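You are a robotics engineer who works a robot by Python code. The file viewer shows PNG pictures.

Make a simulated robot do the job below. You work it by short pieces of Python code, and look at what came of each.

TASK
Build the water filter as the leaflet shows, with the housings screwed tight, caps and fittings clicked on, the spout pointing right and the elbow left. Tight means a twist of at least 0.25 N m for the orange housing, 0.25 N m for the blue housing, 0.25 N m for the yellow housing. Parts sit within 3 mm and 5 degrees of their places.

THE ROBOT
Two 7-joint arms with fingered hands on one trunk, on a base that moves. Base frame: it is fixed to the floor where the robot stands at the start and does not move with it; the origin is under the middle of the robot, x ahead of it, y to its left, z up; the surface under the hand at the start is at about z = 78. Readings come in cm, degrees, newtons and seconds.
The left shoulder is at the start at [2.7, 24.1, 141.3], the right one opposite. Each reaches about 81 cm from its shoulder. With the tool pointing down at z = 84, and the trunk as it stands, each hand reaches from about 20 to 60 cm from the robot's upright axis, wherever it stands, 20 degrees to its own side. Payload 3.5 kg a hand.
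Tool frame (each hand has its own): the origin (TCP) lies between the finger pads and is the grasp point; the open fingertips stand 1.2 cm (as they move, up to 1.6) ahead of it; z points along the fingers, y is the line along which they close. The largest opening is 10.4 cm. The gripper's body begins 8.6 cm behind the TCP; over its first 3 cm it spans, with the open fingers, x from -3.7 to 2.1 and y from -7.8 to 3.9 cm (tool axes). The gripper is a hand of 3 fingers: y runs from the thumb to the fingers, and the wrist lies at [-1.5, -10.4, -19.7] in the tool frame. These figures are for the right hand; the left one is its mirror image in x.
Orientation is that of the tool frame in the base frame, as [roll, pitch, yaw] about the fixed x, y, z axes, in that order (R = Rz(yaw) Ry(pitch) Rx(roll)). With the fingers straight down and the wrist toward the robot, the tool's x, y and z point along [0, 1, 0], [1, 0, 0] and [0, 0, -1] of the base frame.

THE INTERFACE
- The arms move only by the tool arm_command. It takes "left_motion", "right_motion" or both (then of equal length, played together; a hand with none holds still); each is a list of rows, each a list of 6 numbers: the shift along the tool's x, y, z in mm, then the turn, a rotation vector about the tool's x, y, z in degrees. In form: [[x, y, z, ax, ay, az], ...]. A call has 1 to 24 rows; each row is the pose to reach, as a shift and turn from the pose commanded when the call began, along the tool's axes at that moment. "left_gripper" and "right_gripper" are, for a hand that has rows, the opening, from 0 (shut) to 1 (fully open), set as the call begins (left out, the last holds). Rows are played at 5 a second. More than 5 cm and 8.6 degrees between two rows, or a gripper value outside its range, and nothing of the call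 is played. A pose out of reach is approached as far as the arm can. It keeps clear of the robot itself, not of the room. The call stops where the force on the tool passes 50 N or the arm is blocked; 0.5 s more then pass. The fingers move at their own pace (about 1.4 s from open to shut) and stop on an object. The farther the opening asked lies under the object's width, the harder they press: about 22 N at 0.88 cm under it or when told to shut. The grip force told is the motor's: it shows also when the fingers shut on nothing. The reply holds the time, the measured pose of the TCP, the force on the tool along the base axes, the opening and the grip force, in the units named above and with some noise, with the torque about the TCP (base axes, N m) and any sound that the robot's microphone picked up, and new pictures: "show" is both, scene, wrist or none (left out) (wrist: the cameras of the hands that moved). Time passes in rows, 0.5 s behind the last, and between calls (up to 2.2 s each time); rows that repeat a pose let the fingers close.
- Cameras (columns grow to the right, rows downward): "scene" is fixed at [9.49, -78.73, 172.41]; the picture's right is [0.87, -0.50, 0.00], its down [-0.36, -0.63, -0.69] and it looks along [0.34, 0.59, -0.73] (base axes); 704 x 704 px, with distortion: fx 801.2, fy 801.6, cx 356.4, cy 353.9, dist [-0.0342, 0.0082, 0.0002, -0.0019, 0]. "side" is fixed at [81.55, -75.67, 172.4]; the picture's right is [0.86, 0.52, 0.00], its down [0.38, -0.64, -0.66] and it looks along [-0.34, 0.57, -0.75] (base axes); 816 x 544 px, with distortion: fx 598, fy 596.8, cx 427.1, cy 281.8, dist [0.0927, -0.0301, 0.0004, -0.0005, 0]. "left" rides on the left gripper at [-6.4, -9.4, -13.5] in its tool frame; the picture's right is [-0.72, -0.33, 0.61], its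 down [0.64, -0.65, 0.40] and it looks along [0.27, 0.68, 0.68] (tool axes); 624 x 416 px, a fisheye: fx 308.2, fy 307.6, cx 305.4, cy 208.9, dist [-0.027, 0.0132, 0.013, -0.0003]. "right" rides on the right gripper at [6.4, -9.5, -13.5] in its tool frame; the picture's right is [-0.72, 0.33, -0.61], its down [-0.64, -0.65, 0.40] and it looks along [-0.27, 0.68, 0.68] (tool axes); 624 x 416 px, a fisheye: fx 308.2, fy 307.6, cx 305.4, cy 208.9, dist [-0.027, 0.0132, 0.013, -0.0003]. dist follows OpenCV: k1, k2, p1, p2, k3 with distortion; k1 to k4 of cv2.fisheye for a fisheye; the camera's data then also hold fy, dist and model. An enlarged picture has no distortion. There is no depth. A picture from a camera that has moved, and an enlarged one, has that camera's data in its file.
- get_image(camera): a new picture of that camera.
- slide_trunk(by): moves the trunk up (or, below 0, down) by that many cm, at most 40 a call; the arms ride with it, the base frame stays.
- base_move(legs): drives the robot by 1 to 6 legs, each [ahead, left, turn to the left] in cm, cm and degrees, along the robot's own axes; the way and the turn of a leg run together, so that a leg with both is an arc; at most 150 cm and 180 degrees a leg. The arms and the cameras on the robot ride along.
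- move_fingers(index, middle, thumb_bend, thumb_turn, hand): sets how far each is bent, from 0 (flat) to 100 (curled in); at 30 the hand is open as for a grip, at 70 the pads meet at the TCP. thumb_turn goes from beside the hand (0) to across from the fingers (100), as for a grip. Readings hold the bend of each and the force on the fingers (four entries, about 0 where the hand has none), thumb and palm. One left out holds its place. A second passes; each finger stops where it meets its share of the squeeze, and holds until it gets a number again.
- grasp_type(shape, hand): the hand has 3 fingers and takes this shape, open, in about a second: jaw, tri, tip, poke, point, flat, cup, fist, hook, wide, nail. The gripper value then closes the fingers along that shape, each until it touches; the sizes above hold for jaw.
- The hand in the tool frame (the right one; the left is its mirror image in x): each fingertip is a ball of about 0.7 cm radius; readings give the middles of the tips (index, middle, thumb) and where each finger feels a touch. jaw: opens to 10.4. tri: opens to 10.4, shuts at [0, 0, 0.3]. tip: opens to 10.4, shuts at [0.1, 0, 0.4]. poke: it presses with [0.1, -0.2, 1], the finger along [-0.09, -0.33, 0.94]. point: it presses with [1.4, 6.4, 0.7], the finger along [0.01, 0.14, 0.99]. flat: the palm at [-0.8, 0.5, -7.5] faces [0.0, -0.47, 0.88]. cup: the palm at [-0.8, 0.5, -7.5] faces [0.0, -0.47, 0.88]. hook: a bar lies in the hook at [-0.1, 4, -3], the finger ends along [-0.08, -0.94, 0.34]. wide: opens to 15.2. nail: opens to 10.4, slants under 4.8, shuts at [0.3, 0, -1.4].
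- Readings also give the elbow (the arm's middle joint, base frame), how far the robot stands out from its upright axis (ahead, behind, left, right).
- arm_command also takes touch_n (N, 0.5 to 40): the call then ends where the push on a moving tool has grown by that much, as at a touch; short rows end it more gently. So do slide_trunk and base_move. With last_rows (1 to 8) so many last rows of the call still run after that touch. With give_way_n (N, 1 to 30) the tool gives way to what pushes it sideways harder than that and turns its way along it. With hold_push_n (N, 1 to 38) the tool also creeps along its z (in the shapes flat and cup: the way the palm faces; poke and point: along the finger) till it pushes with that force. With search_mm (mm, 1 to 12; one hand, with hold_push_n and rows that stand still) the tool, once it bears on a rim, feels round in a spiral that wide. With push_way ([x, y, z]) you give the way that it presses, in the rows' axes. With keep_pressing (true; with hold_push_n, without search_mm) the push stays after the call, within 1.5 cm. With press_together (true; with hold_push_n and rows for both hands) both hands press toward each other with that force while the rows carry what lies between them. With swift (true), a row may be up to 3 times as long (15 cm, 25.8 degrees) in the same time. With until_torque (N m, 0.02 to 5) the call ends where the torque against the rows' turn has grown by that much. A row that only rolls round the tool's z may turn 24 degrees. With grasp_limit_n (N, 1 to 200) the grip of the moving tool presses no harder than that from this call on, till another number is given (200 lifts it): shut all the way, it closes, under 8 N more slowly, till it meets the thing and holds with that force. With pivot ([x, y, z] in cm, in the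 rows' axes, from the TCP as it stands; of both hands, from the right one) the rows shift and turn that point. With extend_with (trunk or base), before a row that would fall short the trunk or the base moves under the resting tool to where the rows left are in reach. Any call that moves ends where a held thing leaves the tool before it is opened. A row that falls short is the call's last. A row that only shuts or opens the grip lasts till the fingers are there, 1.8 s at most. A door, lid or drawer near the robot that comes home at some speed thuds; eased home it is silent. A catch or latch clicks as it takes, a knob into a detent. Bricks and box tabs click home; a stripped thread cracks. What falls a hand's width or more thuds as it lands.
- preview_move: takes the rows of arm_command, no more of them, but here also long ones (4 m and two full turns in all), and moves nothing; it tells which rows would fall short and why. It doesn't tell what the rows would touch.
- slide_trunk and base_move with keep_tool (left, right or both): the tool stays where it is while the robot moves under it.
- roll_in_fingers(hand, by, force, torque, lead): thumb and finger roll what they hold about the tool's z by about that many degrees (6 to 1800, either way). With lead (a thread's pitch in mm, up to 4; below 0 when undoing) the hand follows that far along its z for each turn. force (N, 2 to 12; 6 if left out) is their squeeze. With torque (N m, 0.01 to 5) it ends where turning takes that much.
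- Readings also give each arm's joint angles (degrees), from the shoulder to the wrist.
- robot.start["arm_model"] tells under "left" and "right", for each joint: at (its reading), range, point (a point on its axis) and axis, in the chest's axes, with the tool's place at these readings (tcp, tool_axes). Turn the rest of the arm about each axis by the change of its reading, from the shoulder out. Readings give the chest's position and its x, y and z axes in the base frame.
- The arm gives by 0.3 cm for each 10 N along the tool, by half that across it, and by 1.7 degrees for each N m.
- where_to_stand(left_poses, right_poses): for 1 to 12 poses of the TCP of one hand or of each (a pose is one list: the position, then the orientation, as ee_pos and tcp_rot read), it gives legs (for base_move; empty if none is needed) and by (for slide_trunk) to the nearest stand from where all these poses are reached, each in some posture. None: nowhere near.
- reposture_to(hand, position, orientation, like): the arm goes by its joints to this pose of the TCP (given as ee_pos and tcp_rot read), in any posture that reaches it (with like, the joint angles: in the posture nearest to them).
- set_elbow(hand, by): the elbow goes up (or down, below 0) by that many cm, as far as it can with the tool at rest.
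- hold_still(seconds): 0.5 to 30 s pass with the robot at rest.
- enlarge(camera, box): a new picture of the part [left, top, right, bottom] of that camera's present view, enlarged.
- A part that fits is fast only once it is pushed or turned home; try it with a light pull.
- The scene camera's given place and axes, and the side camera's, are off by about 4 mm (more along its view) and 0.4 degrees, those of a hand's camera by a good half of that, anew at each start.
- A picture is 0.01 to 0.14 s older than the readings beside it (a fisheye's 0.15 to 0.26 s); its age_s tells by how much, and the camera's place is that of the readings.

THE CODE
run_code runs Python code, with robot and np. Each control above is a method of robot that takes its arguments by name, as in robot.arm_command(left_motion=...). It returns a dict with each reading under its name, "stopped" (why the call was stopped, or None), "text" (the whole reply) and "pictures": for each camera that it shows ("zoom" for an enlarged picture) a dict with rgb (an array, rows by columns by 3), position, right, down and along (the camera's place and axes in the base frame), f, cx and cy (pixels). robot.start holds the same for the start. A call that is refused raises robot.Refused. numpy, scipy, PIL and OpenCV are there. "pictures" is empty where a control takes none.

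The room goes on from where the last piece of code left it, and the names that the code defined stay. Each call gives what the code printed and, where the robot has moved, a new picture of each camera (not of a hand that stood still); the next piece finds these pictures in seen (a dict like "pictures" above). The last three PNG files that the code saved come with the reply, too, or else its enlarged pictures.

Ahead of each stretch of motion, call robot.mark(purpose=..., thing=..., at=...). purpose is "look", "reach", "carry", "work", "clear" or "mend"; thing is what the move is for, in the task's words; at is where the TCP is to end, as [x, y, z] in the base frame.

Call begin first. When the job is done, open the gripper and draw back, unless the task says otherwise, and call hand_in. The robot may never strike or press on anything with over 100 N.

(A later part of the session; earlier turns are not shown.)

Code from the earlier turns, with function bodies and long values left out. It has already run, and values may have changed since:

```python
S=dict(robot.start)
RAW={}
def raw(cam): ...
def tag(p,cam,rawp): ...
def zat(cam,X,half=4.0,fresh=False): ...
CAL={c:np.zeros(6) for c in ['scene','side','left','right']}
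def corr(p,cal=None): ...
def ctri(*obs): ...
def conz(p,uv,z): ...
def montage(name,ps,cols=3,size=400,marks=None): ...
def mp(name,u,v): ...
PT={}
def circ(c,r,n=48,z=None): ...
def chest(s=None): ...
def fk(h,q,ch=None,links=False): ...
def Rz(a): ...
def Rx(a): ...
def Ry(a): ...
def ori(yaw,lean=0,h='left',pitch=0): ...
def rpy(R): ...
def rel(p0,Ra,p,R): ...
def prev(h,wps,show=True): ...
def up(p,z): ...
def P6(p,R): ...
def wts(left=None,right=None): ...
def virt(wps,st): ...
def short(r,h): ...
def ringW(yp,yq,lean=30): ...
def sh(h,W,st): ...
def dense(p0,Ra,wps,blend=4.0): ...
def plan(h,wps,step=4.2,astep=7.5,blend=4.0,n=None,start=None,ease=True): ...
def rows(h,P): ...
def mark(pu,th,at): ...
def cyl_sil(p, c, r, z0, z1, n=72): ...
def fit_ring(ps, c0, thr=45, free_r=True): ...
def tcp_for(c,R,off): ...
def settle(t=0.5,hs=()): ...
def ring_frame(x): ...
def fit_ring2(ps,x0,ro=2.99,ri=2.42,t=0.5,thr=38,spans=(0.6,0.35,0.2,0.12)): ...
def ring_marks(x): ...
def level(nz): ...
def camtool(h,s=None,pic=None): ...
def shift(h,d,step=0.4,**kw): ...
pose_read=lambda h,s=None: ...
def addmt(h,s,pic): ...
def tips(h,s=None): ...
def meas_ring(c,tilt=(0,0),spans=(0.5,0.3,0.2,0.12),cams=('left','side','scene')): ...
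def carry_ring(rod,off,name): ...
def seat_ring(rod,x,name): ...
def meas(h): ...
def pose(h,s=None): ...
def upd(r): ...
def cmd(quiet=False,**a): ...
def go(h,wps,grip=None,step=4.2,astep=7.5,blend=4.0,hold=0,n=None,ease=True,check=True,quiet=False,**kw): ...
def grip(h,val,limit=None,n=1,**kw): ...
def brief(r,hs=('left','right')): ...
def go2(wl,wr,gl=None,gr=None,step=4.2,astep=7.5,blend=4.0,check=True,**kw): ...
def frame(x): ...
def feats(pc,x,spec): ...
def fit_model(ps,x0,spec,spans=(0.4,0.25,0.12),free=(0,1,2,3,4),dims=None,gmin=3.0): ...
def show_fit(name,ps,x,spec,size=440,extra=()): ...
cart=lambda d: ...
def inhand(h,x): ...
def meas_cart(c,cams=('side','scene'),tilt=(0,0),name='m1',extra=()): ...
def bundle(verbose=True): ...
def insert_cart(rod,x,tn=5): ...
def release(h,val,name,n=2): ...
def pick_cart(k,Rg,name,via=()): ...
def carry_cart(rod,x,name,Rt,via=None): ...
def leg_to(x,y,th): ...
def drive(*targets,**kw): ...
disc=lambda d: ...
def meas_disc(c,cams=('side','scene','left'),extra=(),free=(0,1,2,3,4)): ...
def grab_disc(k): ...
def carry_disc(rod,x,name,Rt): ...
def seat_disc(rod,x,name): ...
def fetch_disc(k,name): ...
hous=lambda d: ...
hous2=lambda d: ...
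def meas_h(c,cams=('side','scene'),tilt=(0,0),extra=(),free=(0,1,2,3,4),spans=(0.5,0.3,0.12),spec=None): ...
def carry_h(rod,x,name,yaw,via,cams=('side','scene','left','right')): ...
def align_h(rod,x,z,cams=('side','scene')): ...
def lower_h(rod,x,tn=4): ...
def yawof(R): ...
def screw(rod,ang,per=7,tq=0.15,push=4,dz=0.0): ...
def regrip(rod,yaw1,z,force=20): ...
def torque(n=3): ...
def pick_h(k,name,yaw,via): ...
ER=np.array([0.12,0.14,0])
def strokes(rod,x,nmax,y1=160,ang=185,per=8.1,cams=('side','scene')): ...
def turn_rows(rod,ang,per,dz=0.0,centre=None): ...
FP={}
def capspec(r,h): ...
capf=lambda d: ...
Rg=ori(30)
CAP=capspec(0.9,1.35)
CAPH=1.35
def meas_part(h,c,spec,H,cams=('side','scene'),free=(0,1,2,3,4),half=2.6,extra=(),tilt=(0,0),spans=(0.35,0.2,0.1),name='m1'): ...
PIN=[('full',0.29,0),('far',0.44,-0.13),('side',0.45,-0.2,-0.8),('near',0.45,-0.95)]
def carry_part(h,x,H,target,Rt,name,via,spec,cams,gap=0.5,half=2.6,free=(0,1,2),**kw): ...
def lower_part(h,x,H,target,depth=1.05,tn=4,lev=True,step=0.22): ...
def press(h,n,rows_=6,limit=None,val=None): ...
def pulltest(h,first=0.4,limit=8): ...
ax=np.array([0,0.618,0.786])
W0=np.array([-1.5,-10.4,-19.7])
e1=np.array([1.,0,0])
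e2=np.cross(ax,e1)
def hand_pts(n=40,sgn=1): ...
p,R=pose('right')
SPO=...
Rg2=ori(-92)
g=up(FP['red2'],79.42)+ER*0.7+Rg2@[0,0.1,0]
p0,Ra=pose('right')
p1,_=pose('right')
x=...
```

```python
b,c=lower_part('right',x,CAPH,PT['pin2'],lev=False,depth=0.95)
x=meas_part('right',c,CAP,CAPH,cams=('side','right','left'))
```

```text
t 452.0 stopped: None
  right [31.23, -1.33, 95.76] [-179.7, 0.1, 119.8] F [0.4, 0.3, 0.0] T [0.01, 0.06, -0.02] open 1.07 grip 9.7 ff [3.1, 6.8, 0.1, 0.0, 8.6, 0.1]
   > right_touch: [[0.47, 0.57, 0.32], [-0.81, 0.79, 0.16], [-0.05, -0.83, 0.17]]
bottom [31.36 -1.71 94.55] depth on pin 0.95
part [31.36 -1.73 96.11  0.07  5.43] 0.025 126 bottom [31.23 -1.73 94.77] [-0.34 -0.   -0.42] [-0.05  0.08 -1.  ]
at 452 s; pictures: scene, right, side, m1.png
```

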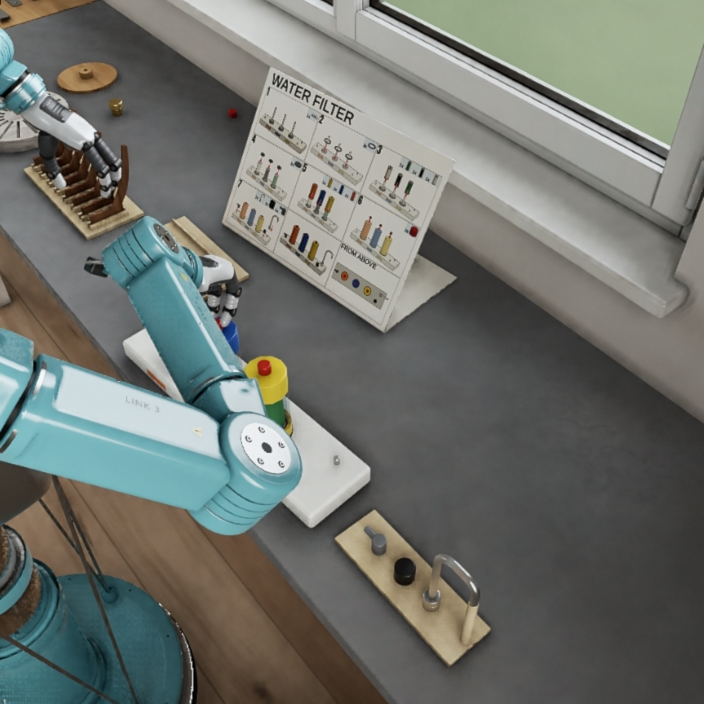

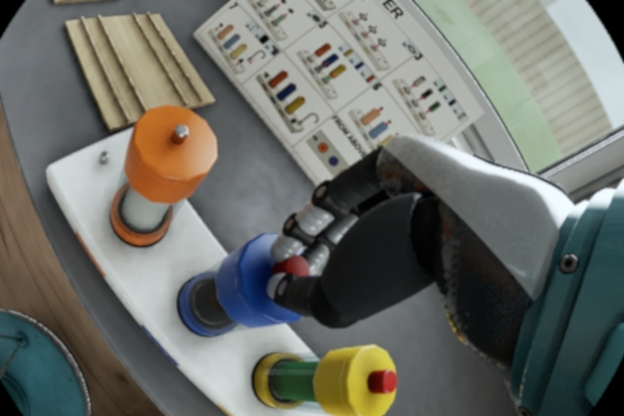

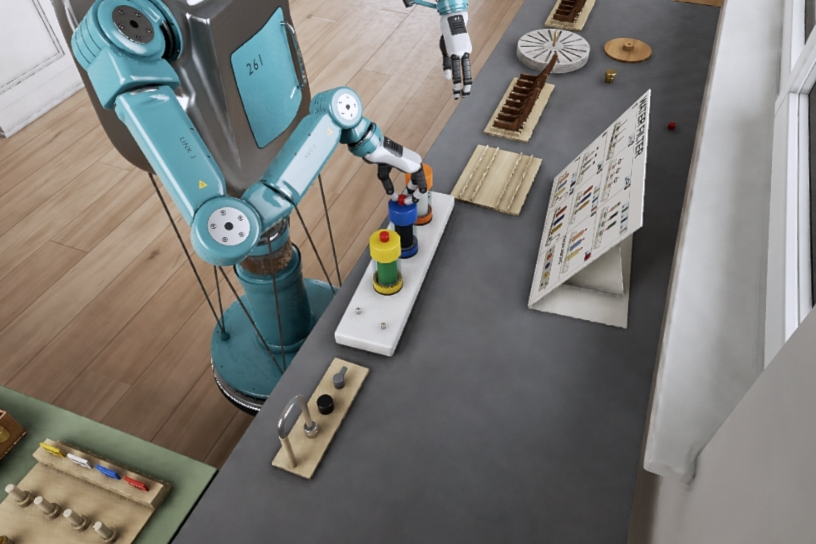

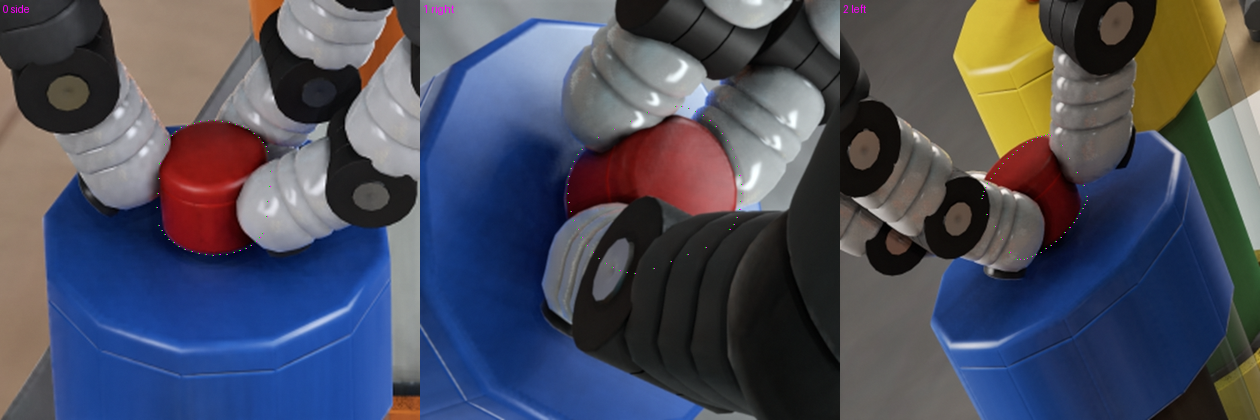

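```python
import inspect
print(pose('right'), pose('left'))
print(PT); print(FP); print(CAP, PIN)
```

```text
(array([31.19, -1.43, 95.69]), array([[-0.5 ,  0.87, -0.01],
       [ 0.87,  0.5 , -0.  ],
       [-0.  , -0.01, -1.  ]])) (array([ 24.12,  30.96, 101.18]), array([[ 0.64,  0.77,  0.  ],
       [ 0.77, -0.64,  0.  ],
       [ 0.01,  0.  , -1.  ]]))
{'yel': array([ 52.33, -26.12,  91.34]), 'blu': array([ 56.35, -47.22,  91.36]), 'red1': array([ 45.82, -32.94,  79.49]), 'stubF': array([ 39.27, -21.35,  82.95]), 'stubN': array([ 33.15, -20.84,  82.95]), 'green': array([46.77, -4.6 , 87.17]), 'white': array([ 47.49, -13.89,  87.18]), 'black': array([ 79.95, -10.22,  87.17]), 'org': array([ 63.02, -32.54,  91.35]), 'disc3': array([41.8 , 25.91, 80.47]), 'disc_far': array([39.2 , 39.94, 80.47]), 'disc_mid': array([40.33, 33.95, 80.47]), 'rod1': array([28.69,  8.46, 93.37]), 'stubL': array([26.93, 15.21, 82.95]), 'elbow': array([ 38.32, -34.4 ,  81.35]), 'blackcap': array([ 39.17, -39.3 ,  81.31]), 'red2': array([ 47.38, -48.79,  79.48]), 'tray_c': array([ 37.77, -51.69,  78.9 ]), 'tray_c2': array([ 44.61, -50.54,  78.9 ]), 'rod2': array([31.33, -1.76, 93.38]), 'rod3': array([ 33.9 , -11.87,  93.4 ]), 'red3': array([65.79, 75.73, 79.49]), 'ring_far': array([29.83, 40.28, 80.14]), 'ring_mid': array([30.57, 31.8 , 80.11]), 'ring_near': array([32.68, 25.33, 80.15]), 'd_rod1': array([28.68,  8.52, 92.99]), 'd_rod2': array([31.33, -1.8 , 92.98]), 'd_rod3': array([ 33.91, -11.84,  93.01]), 'Rrod1': array([28.81,  8.6 , 93.37]), 'Rrod2': array([31.45, -1.62, 93.38]), 'Rrod3': array([ 34.02, -11.73,  93.4 ]), 'org_r': array([ 63.14, -32.4 ,  91.35]), 'd_Rrod1': array([28.8 ,  8.66, 92.99]), 'pin1': array([28.69,  8.46, 95.47]), 'pin2': array([31.29, -1.73, 95.51]), 'pin3': array([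 33.91, -11.9 ,  95.51])}
{'red1': array([ 45.82, -32.96,  79.56,   0.  ,   0.  ,   0.9 ,   1.34]), 'red2': array([ 47.38, -48.8 ,  79.55,   0.  ,   0.  ,   0.9 ,   1.3 ]), 'red3': array([65.8 , 75.83, 79.45,  0.  ,  0.  ,  0.87,  1.39]), 'blackcap': array([ 39.17, -39.36,  81.39,   0.  ,   0.  ,   1.38,   2.35]), 'elbow': array([ 38.33, -34.42,  81.37,   0.  ,   0.  ,   0.99,   2.36])}
[('far', 0.86, -0.04), ('side', 0.9, -0.25, -1.25), ('near', 0.9, -1.35)] [('full', 0.29, 0), ('far', 0.44, -0.13), ('side', 0.45, -0.2, -0.8), ('near', 0.45, -0.95)]
at 452 s; pictures: none, as the robot has not moved
```

```python
mark('work','red cap on the blue housing',pose('right')[0]-[0,0,0.25])
r=press('right',12,rows_=7,limit=20,val=0.0)
```

```text
t 453.6 stopped: None
  right [31.19, -1.33, 95.45] [180.0, 0.0, 119.7] F [-0.6, -1.5, 12.5] T [-0.02, 0.09, -0.04] open 0.88 grip 20.1 ff [10.7, 14.4, 0.0, 0.0, 33.0, 0.0]
   > right_mean force: [-0.5, -1.02, 10.07]
   > right_touch: [[0.54, 0.54, 0.37], [-0.7, 0.84, 0.3], [0.18, -1.04, 0.38]]
   > heard: snap
sank 0.25
at 454 s; pictures: scene, right, side
```

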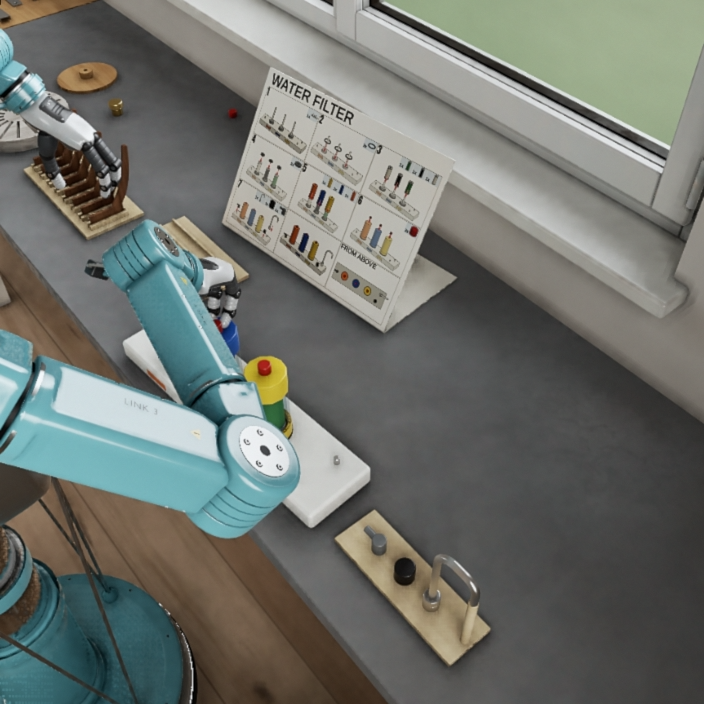

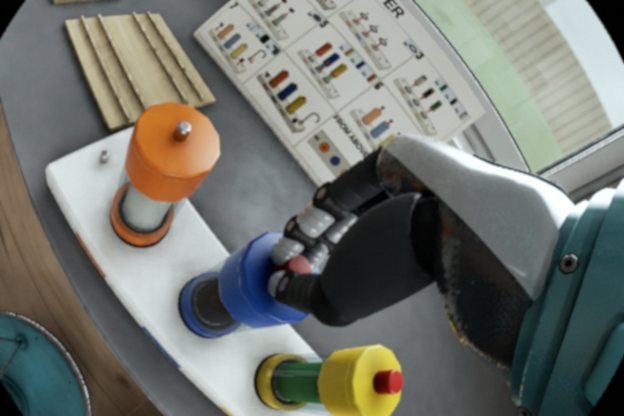

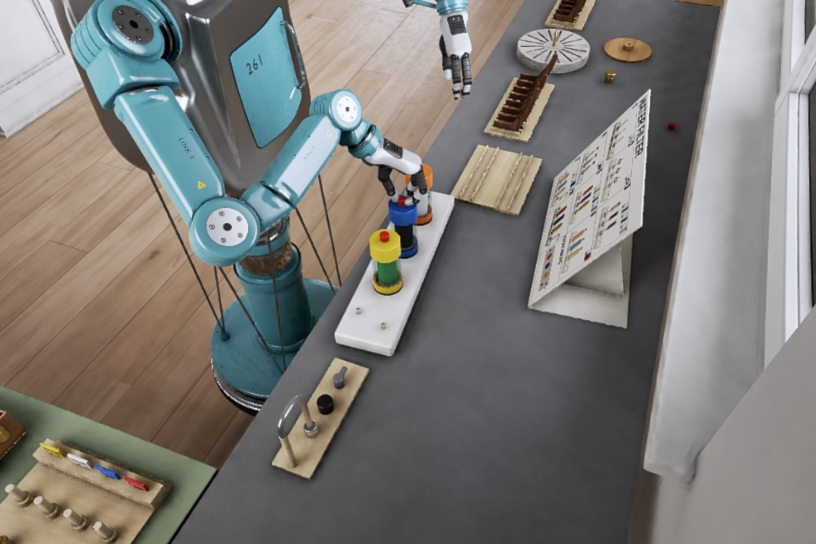

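```python
pulltest('right')
```

```text
t 454.9 stopped: None
  right [31.19, -1.34, 95.56] [-179.8, 0.0, 119.7] F [-0.7, -0.4, 5.3] T [0.02, 0.02, -0.04] open 0.82 grip 7.8 ff [6.6, 6.9, 0.0, 0.0, 9.0, 0.0]
   > right_mean force: [0.06, -0.01, 3.97]
   > right_touch: [[0.49, 0.55, 0.7], [-0.69, 0.7, 0.17], [-0.13, -0.88, 0.25]]
t 456.7 stopped: None
  right [31.09, -1.5, 95.52] [-179.7, 0.0, 119.8] F [0.1, 0.4, -4.6] T [0.0, 0.03, 0.01] open 0.93 grip 8.0 ff [3.4, 7.4, 0.0, 0.0, 6.6, 0.1]
   > right_touch: [[0.54, 0.59, 0.29], [-0.69, 0.84, 0.28], [-0.07, -0.85, 0.2]]
rose 0.07 Fz -4.6
at 457 s; pictures: scene, side
```

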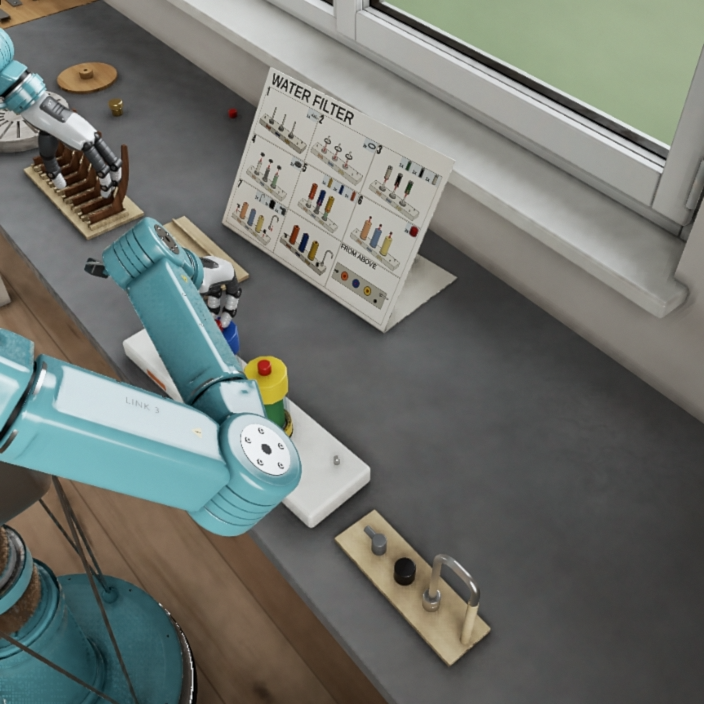

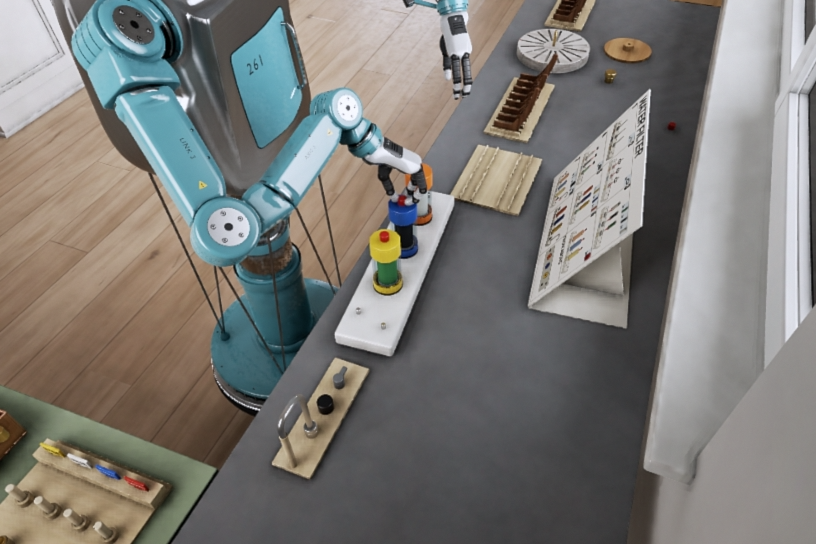

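```python
release('right',0.32,'red cap on the blue housing')
print(S['robot x, y, heading'], {k:v for k,v in S.items() if 'stands' in k or 'trunk' in k or 'chest' in k or 'elbow' in k or 'joint' in k})
c3=FP['red3'][:3]
for yaw in (-40,-20,0,20,40,60):
    print(yaw); wts(left=[(up(c3,79.42),ori(yaw)),(up(c3,90),ori(yaw))])
```

```text
[-10.34, -4.17, 14.6] {'left_joint angles': [73.2, 72.7, -80.6, 117.3, 87.4, -47.1, -13.5], 'left_elbow': [-8.16, 50.26, 124.7], 'right_joint angles': [44.8, 32.2, -64.6, 124.9, 20.9, -88.5, 57.8], 'right_elbow': [21.62, -34.95, 108.83], 'trunk travel left (down, up)': [-37.9, 37.5], 'stands out': [47.6, 24.0, 58.7, 44.9], 'chest position': [-7.89, -3.55, 128.48], 'chest axes': [[0.9645, 0.2538, -0.0729], [-0.2545, 0.9671, 0.0], [0.0705, 0.0186, 0.9973]], "left joints allow a turn about the tool's z of": [170.0, -150.0], "right joints allow a turn about the tool's z of": [40.0, -230.0]}
-40
legs: [[22.5, 52.5, 0.0], [0.0, 0.0, -30.0]]
by: -20.0
-20
legs: [[22.5, 52.5, 0.0], [0.0, 0.0, -30.0]]
by: -20.0
0
legs: [[22.5, 37.5, 0.0], [0.0, 0.0, -30.0]]
by: -10.0
20
legs: [[22.5, 37.5, 0.0], [0.0, 0.0, -30.0]]
by: -10.0
40
legs: [[22.5, 30.0, 0.0], [0.0, 0.0, -30.0]]
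by: -10.0
60
legs: [[22.5, 30.0, 0.0], [0.0, 0.0, -30.0]]
by: -10.0
at 459 s; pictures: scene, right, side
```

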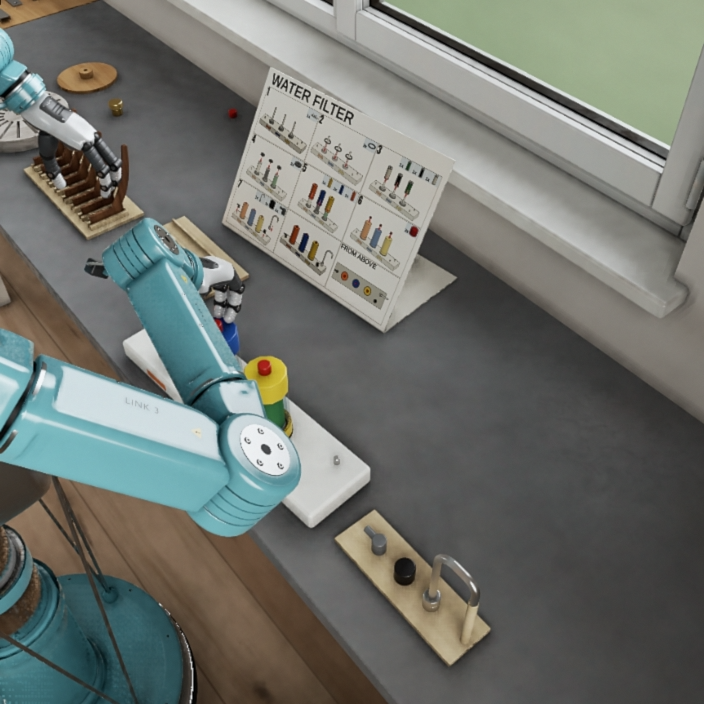

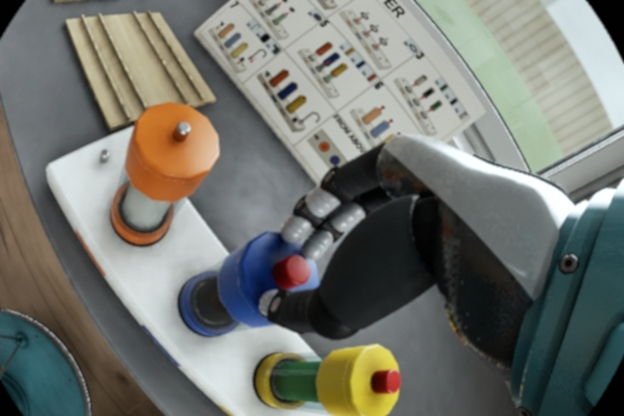

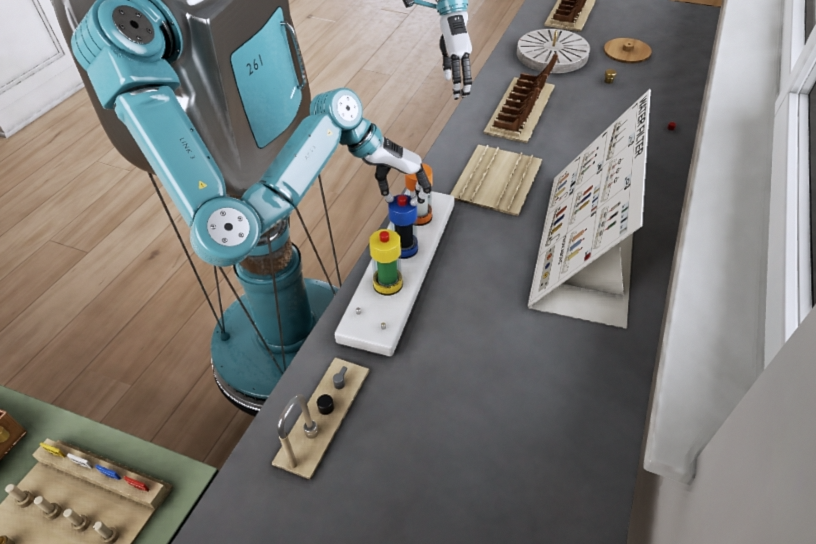

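```python
for c in CAL: raw(c)
from PIL import Image, ImageDraw
def zbox(cam,box):
    p=RAW[cam];q=robot.enlarge(camera=cam,box=box)['pictures']['zoom'];return tag(q,cam,p)
cp=np.array(S['chest position']);CA=np.array(S['chest axes']).T
b0=np.array([*S['robot x, y, heading'][:2],0])
ps=[zbox('side',[60,0,460,400]),zbox('scene',[0,130,570,700]),zbox('scene',[0,0,330,330]),zbox('side',[400,0,760,360])]
mk=[circ(b0,r,z=z,n=120) for r,z in [(24,15),(15,78),(21,78)]]+[np.array([cp+CA@[x,0,z] for x in np.arange(0,20.1,5) for z in np.arange(-50,1,1.0)])]
montage('m1',ps,2,600,{0:mk,1:mk[:3],2:[],3:[]})
pl=raw('left');Image.fromarray(pl['rgb']).resize((1248,832)).save('l.png')
```

```text
at 459 s; pictures: m1.png, l.png
```

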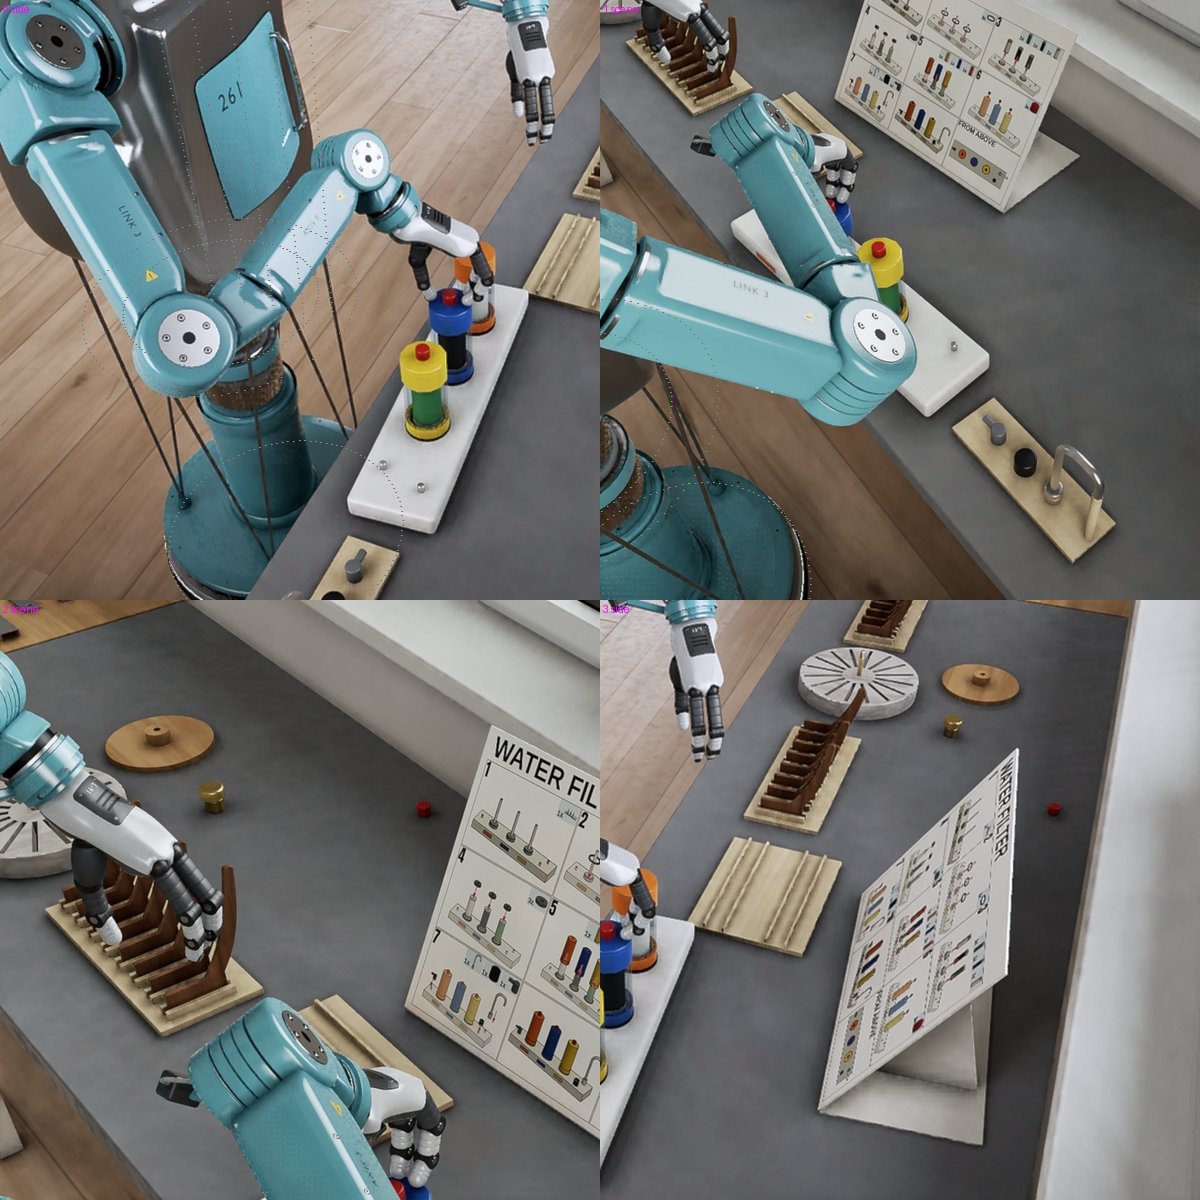

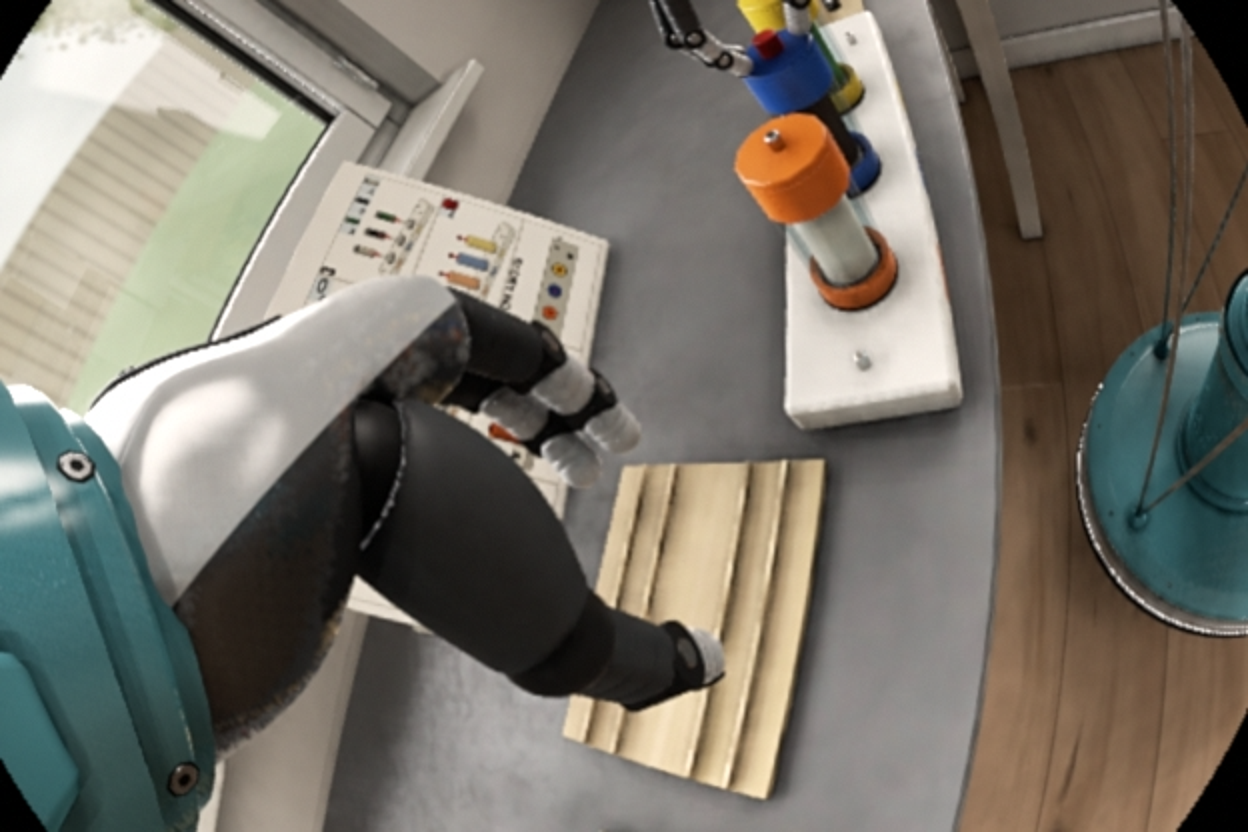

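```python
nT=np.array([0.9854,0.170,0]);tT=np.array([-0.170,0.9854,0]);E0=20.63
for uv in [(0,1160),(20,1150)]:
    X=conz(*mp('m1',*uv),0);print('leg',X,X@nT-E0,X@tT)
def on_plane(p,uv,P0,n):
    X=conz(p,uv,0);o=corr(p)['position'];d=X-o;return o+d*((P0-o)@n)/(d@n)
for uv in [(268,200),(232,218),(290,140),(255,275)]:
    X=on_plane(*mp('m1',*uv),cp,CA[:,1]);print(uv,X,CA.T@(X-cp))
# rib top
print('rib',ctri(mp('m1',228,867),mp('m1',864,690)))
print('knob',ctri(mp('m1',212,790),mp('m1',953,720)))
print('cap',c3@nT-E0,c3@tT)
def stand(d,s,th): 
    p=nT*(E0-d)+tT*s;return (round(p[0],1),round(p[1],1),round(9.8-th,1))
for d,th in [(21,35),(21,45),(23,45),(23,55),(25,55),(25,65)]:
    for ds in (-8,0):
        s=c3@tT-24.1*np.cos(np.radians(th))+5*np.sin(np.radians(th))+ds
        st=stand(d,s,th)
        for dz in (0,-6):
            print(d,th,st,dz,[ (yaw,sh('left',[(up(c3,84),ori(yaw)),(up(c3,79.42),ori(yaw))],(*st,dz))[:60]) for yaw in (0,15)])
```

```text
leg [  1.78 134.55   0.  ] 4.0014327350317025 132.28559436522957
leg [  5.41 135.41   0.  ] 7.716760660243121 132.5101977817265
(268, 200) [ 1.37 -1.11 98.83] [ 11.71   0.   -28.87]
(232, 218) [-4.86 -2.75 94.52] [  5.6   -0.   -33.64]
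(290, 140) [  6.26   0.17 108.93] [ 16.02  -0.   -18.43]
(255, 275) [-3.41 -2.37 84.51] [  7.82  -0.   -43.51]
rib (array([36.55, 56.31, 95.29]), [4.26, 4.26])
knob (array([43.47, 89.45, 81.02]), [0.08, 0.08])
cap 57.099530861368066 63.53964767692941
21 35 (np.float64(-6.9), np.float64(38.0), -25.2) 0 [(0, 'row 2 (row 2: the arm is stretched; short by 2.0 cm and 0.0 '), (15, 'ok')]
21 35 (np.float64(-6.9), np.float64(38.0), -25.2) -6 [(0, 'ok'), (15, 'ok')]
21 35 (np.float64(-8.3), np.float64(45.9), -25.2) 0 [(0, 'ok'), (15, 'ok')]
21 35 (np.float64(-8.3), np.float64(45.9), -25.2) -6 [(0, 'ok'), (15, 'ok')]
21 45 (np.float64(-7.5), np.float64(41.4), -35.2) 0 [(0, 'ok'), (15, 'ok')]
21 45 (np.float64(-7.5), np.float64(41.4), -35.2) -6 [(0, 'ok'), (15, 'ok')]
21 45 (np.float64(-8.9), np.float64(49.2), -35.2) 0 [(0, 'ok'), (15, 'ok')]
21 45 (np.float64(-8.9), np.float64(49.2), -35.2) -6 [(0, 'ok'), (15, 'ok')]
23 45 (np.float64(-9.5), np.float64(41.0), -35.2) 0 [(0, 'row 2 (row 2: the arm is stretched; short by 0.8 cm and 0.0 '), (15, 'ok')]
23 45 (np.float64(-9.5), np.float64(41.0), -35.2) -6 [(0, 'ok'), (15, 'ok')]
23 45 (np.float64(-10.8), np.float64(48.9), -35.2) 0 [(0, 'ok'), (15, 'ok')]
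23 45 (np.float64(-10.8), np.float64(48.9), -35.2) -6 [(0, 'ok'), (15, 'ok')]
23 55 (np.float64(-10.1), np.float64(44.7), -45.2) 0 [(0, 'ok'), (15, 'ok')]
23 55 (np.float64(-10.1), np.float64(44.7), -45.2) -6 [(0, 'ok'), (15, 'ok')]
23 55 (np.float64(-11.5), np.float64(52.6), -45.2) 0 [(0, 'ok'), (15, 'ok')]
23 55 (np.float64(-11.5), np.float64(52.6), -45.2) -6 [(0, 'ok'), (15, 'ok')]
25 55 (np.float64(-12.1), np.float64(44.4), -45.2) 0 [(0, 'row 2 (row 2: the arm is stretched; short by 0.6 cm and 0.0 '), (15, 'ok')]
25 55 (np.float64(-12.1), np.float64(44.4), -45.2) -6 [(0, 'ok'), (15, 'ok')]
25 55 (np.float64(-13.5), np.float64(52.3), -45.2) 0 [(0, 'ok'), (15, 'ok')]
25 55 (np.float64(-13.5), np.float64(52.3), -45.2) -6 [(0, 'ok'), (15, 'ok')]
25 65 (np.float64(-12.8), np.float64(48.4), -55.2) 0 [(0, 'ok'), (15, 'ok')]
25 65 (np.float64(-12.8), np.float64(48.4), -55.2) -6 [(0, 'ok'), (15, 'ok')]
25 65 (np.float64(-14.1), np.float64(56.3), -55.2) 0 [(0, 'ok'), (15, 'ok')]
25 65 (np.float64(-14.1), np.float64(56.3), -55.2) -6 [(0, 'ok'), (15, 'ok')]
at 459 s; pictures: scene, side
```

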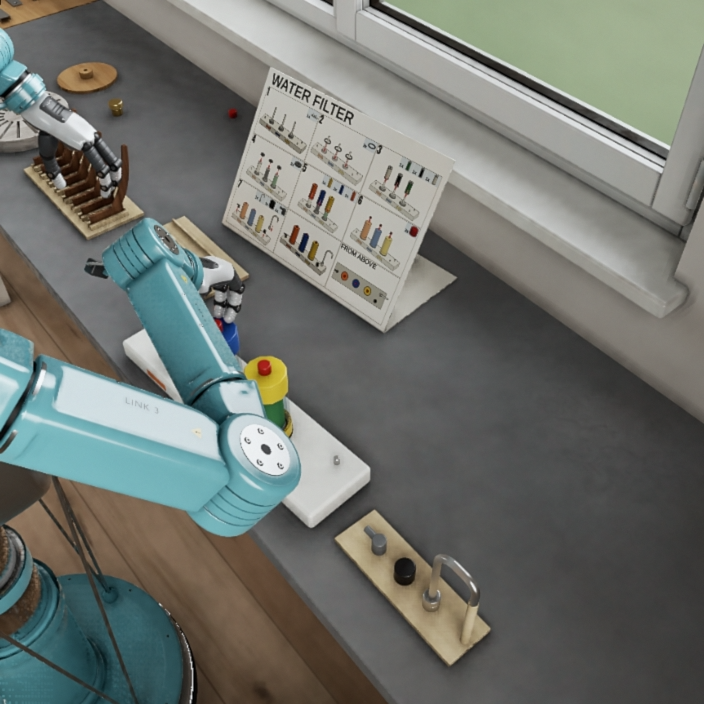

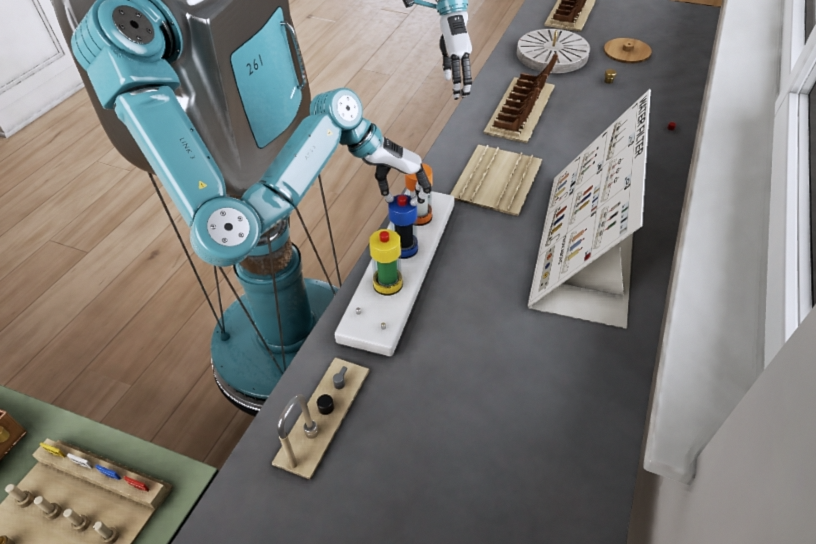

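```python
ST3=(-10.5,51.5,-38.0)
print([sh('left',[(np.array([46,60,103.]),ori(-45)),(np.array([56,73,96.]),ori(5)),(up(c3,84)-[2,0,0],ori(10)),(up(c3,79.42)+[k,0,0],ori(10))],(*ST3,0)) for k in (0,1,2,3)])
AX=14.3
for st in [(-10.3,-4.2,14.6),(-10.8,0,14.6),(-11,2,10),(-10,-2,20),(-13,0,14.6)]:
    print(st, round(E0-nT[:2]@st[:2],1))
    print('  L pin',sh('left',[(up(PT['pin1'],102),ori(-25)),(up(PT['pin1'],95.6),ori(-25))],(*st,0)))
    W=[(up(FP['elbow'],95),ori(9.8)),(up(FP['elbow'],80.3),ori(9.8)),(up(FP['elbow'],100),ori(9.8)),(np.array([30,0,103.]),ori(AX)),(up(PT['stubL'],100),ori(AX)),(up(PT['stubL'],83),ori(AX))]
    print('  R elbow',sh('right',W,(*st,0)))
    W=[(up(FP['blackcap'],95),ori(7)),(up(FP['blackcap'],80.3),ori(7)),(up(PT['stubN'],88),ori(AX)),(up(PT['stubN'],83),ori(AX)),(np.array([40,-44.3,98]),ori(9.8)),(np.array([40,-44.3,88.5]),ori(9.8)),(up(PT['stubF'],91),ori(AX))]
    print('  R rest',sh('right',W,(*st,0)))
```

```text
['ok', 'ok', 'ok', 'row 4 (row 4: the arm is stretched; short by 0.6 cm and 0.0 degrees']
(-10.3, -4.2, 14.6) 31.5
  L pin ok
  R elbow ok
  R rest ok
(-10.8, 0, 14.6) 31.3
  L pin ok
  R elbow ok
  R rest ok
(-11, 2, 10) 31.1
  L pin ok
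  R elbow ok
  R rest ok
(-10, -2, 20) 30.8
  L pin ok
  R elbow row 4 (row 4: joint 4 at its end (1 is at the shoulder); short by 20.5 cm and 2.0 degrees; another posture of the arm reaches the last pose
  R rest ok
(-13, 0, 14.6) 33.4
  L pin ok
  R elbow ok
  R rest ok
at 459 s; pictures: scene, side
```

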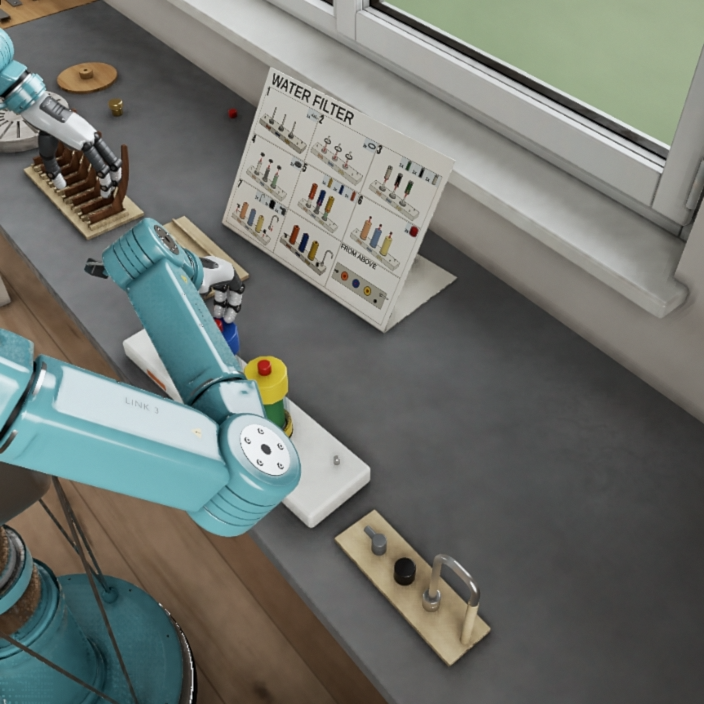

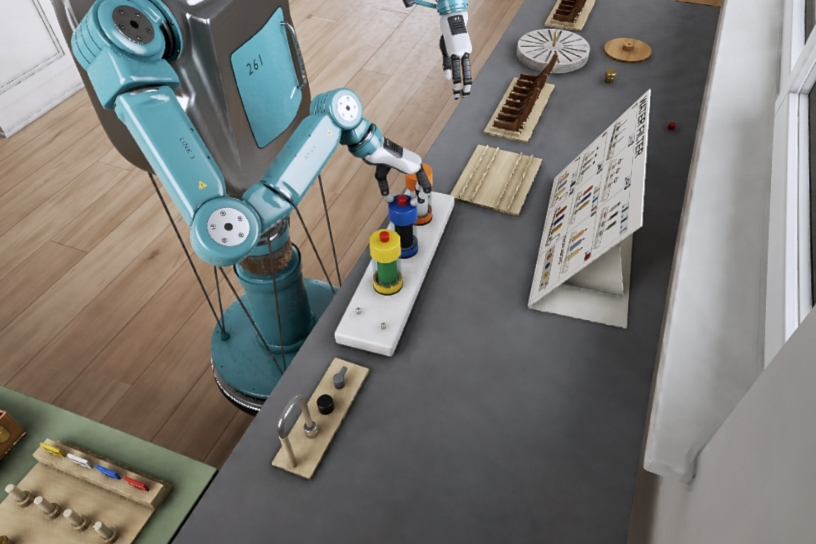

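```python
p,R=pose('right')
tgt=np.array([36.,-40,104])
mark('clear','red cap on the blue housing',tgt)
go('right',[(up(p,104),ori(30),4),(tgt,ori(14))],hold=1)
print(S['right_elbow'],S['left_elbow'],S['stands out'])
x=meas_part('right',up(PT['pin2'],95.9),CAP,CAPH,cams=('side','left'),free=(0,1,2))
```

```text
t 461.9 stopped: None
  right [36.16, -39.89, 104.12] [-179.8, 0.2, 104.1] F [0.1, -0.4, -0.1] T [0.0, -0.03, 0.03] open 3.24 grip 0.0 ff [0.0, 0.0, 0.0, 0.1, 0.0, 0.1]
[5.12, -54.35, 139.18] [-8.16, 50.26, 124.7] [47.6, 24.0, 58.7, 58.9]
part [31.25 -1.62 95.8   0.    0.  ] 0.01 99 bottom [31.25 -1.62 94.45] [38.47  4.55  8.21] [-0. -0. -1.]
at 462 s; pictures: scene, right, side, m1.png
```

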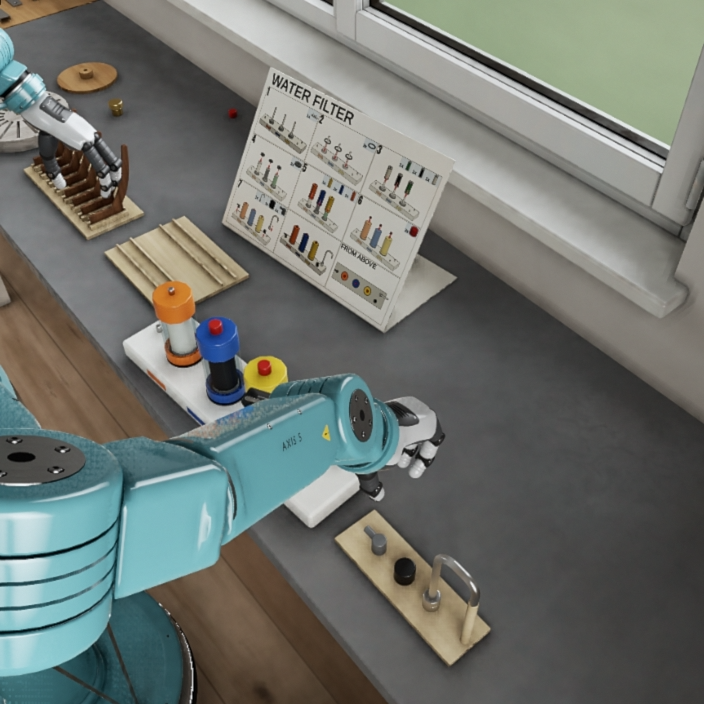

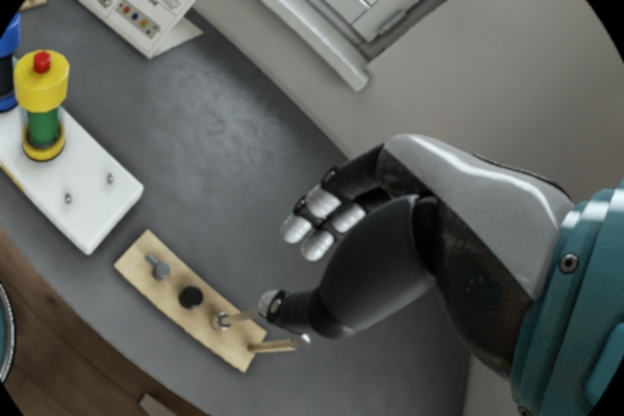

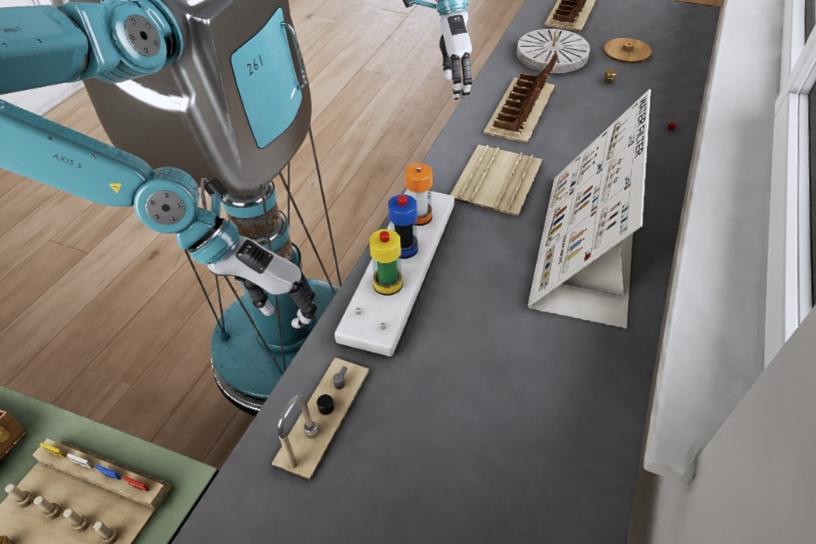

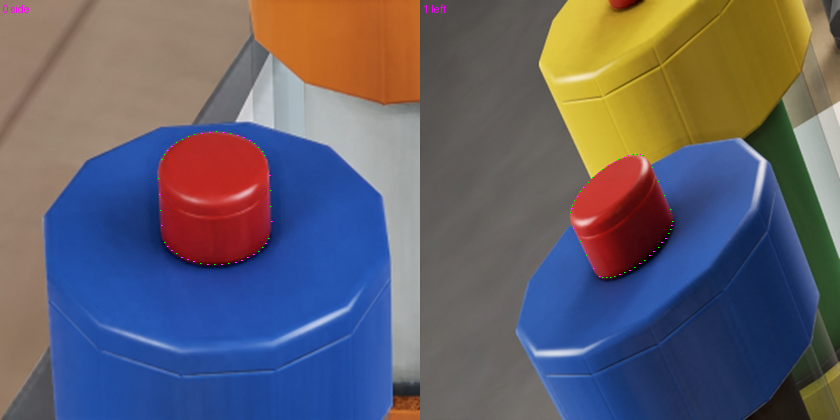

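```python
ST3=(-10.2,51.8,-40.0)
print(leg_to(*ST3))
mark('reach','third red cap',up(c3,79.4))
r=drive(ST3)
print(S['stands out'])
```

```text
[-12.641132765175485, 56.754688115894474, -54.6]
t 465.6 stopped: None
  left [38.19, 45.01, 101.15] [180.0, -0.2, -3.7] F [0.1, -0.4, -0.1] T [0.03, -0.03, -0.01] open 6.37 grip 0.1 ff [0.0, 0.0, 0.1, 0.0, 0.1, 0.1]
  right [-12.09, -6.58, 104.23] [-179.7, 0.1, 50.1] F [-0.5, -0.3, 0.0] T [0.01, 0.03, 0.0] open 3.24 grip 0.0 ff [0.0, 0.1, 0.0, 0.0, 0.1, 0.0]
   > cut short: leg 1
[-10.61, 52.3, -39.0] [34.53, 82.34, 124.76] [-41.82, 10.38, 139.08]
[47.6, 24.0, 58.7, 58.9]
at 466 s; pictures: scene, right, left, side
```

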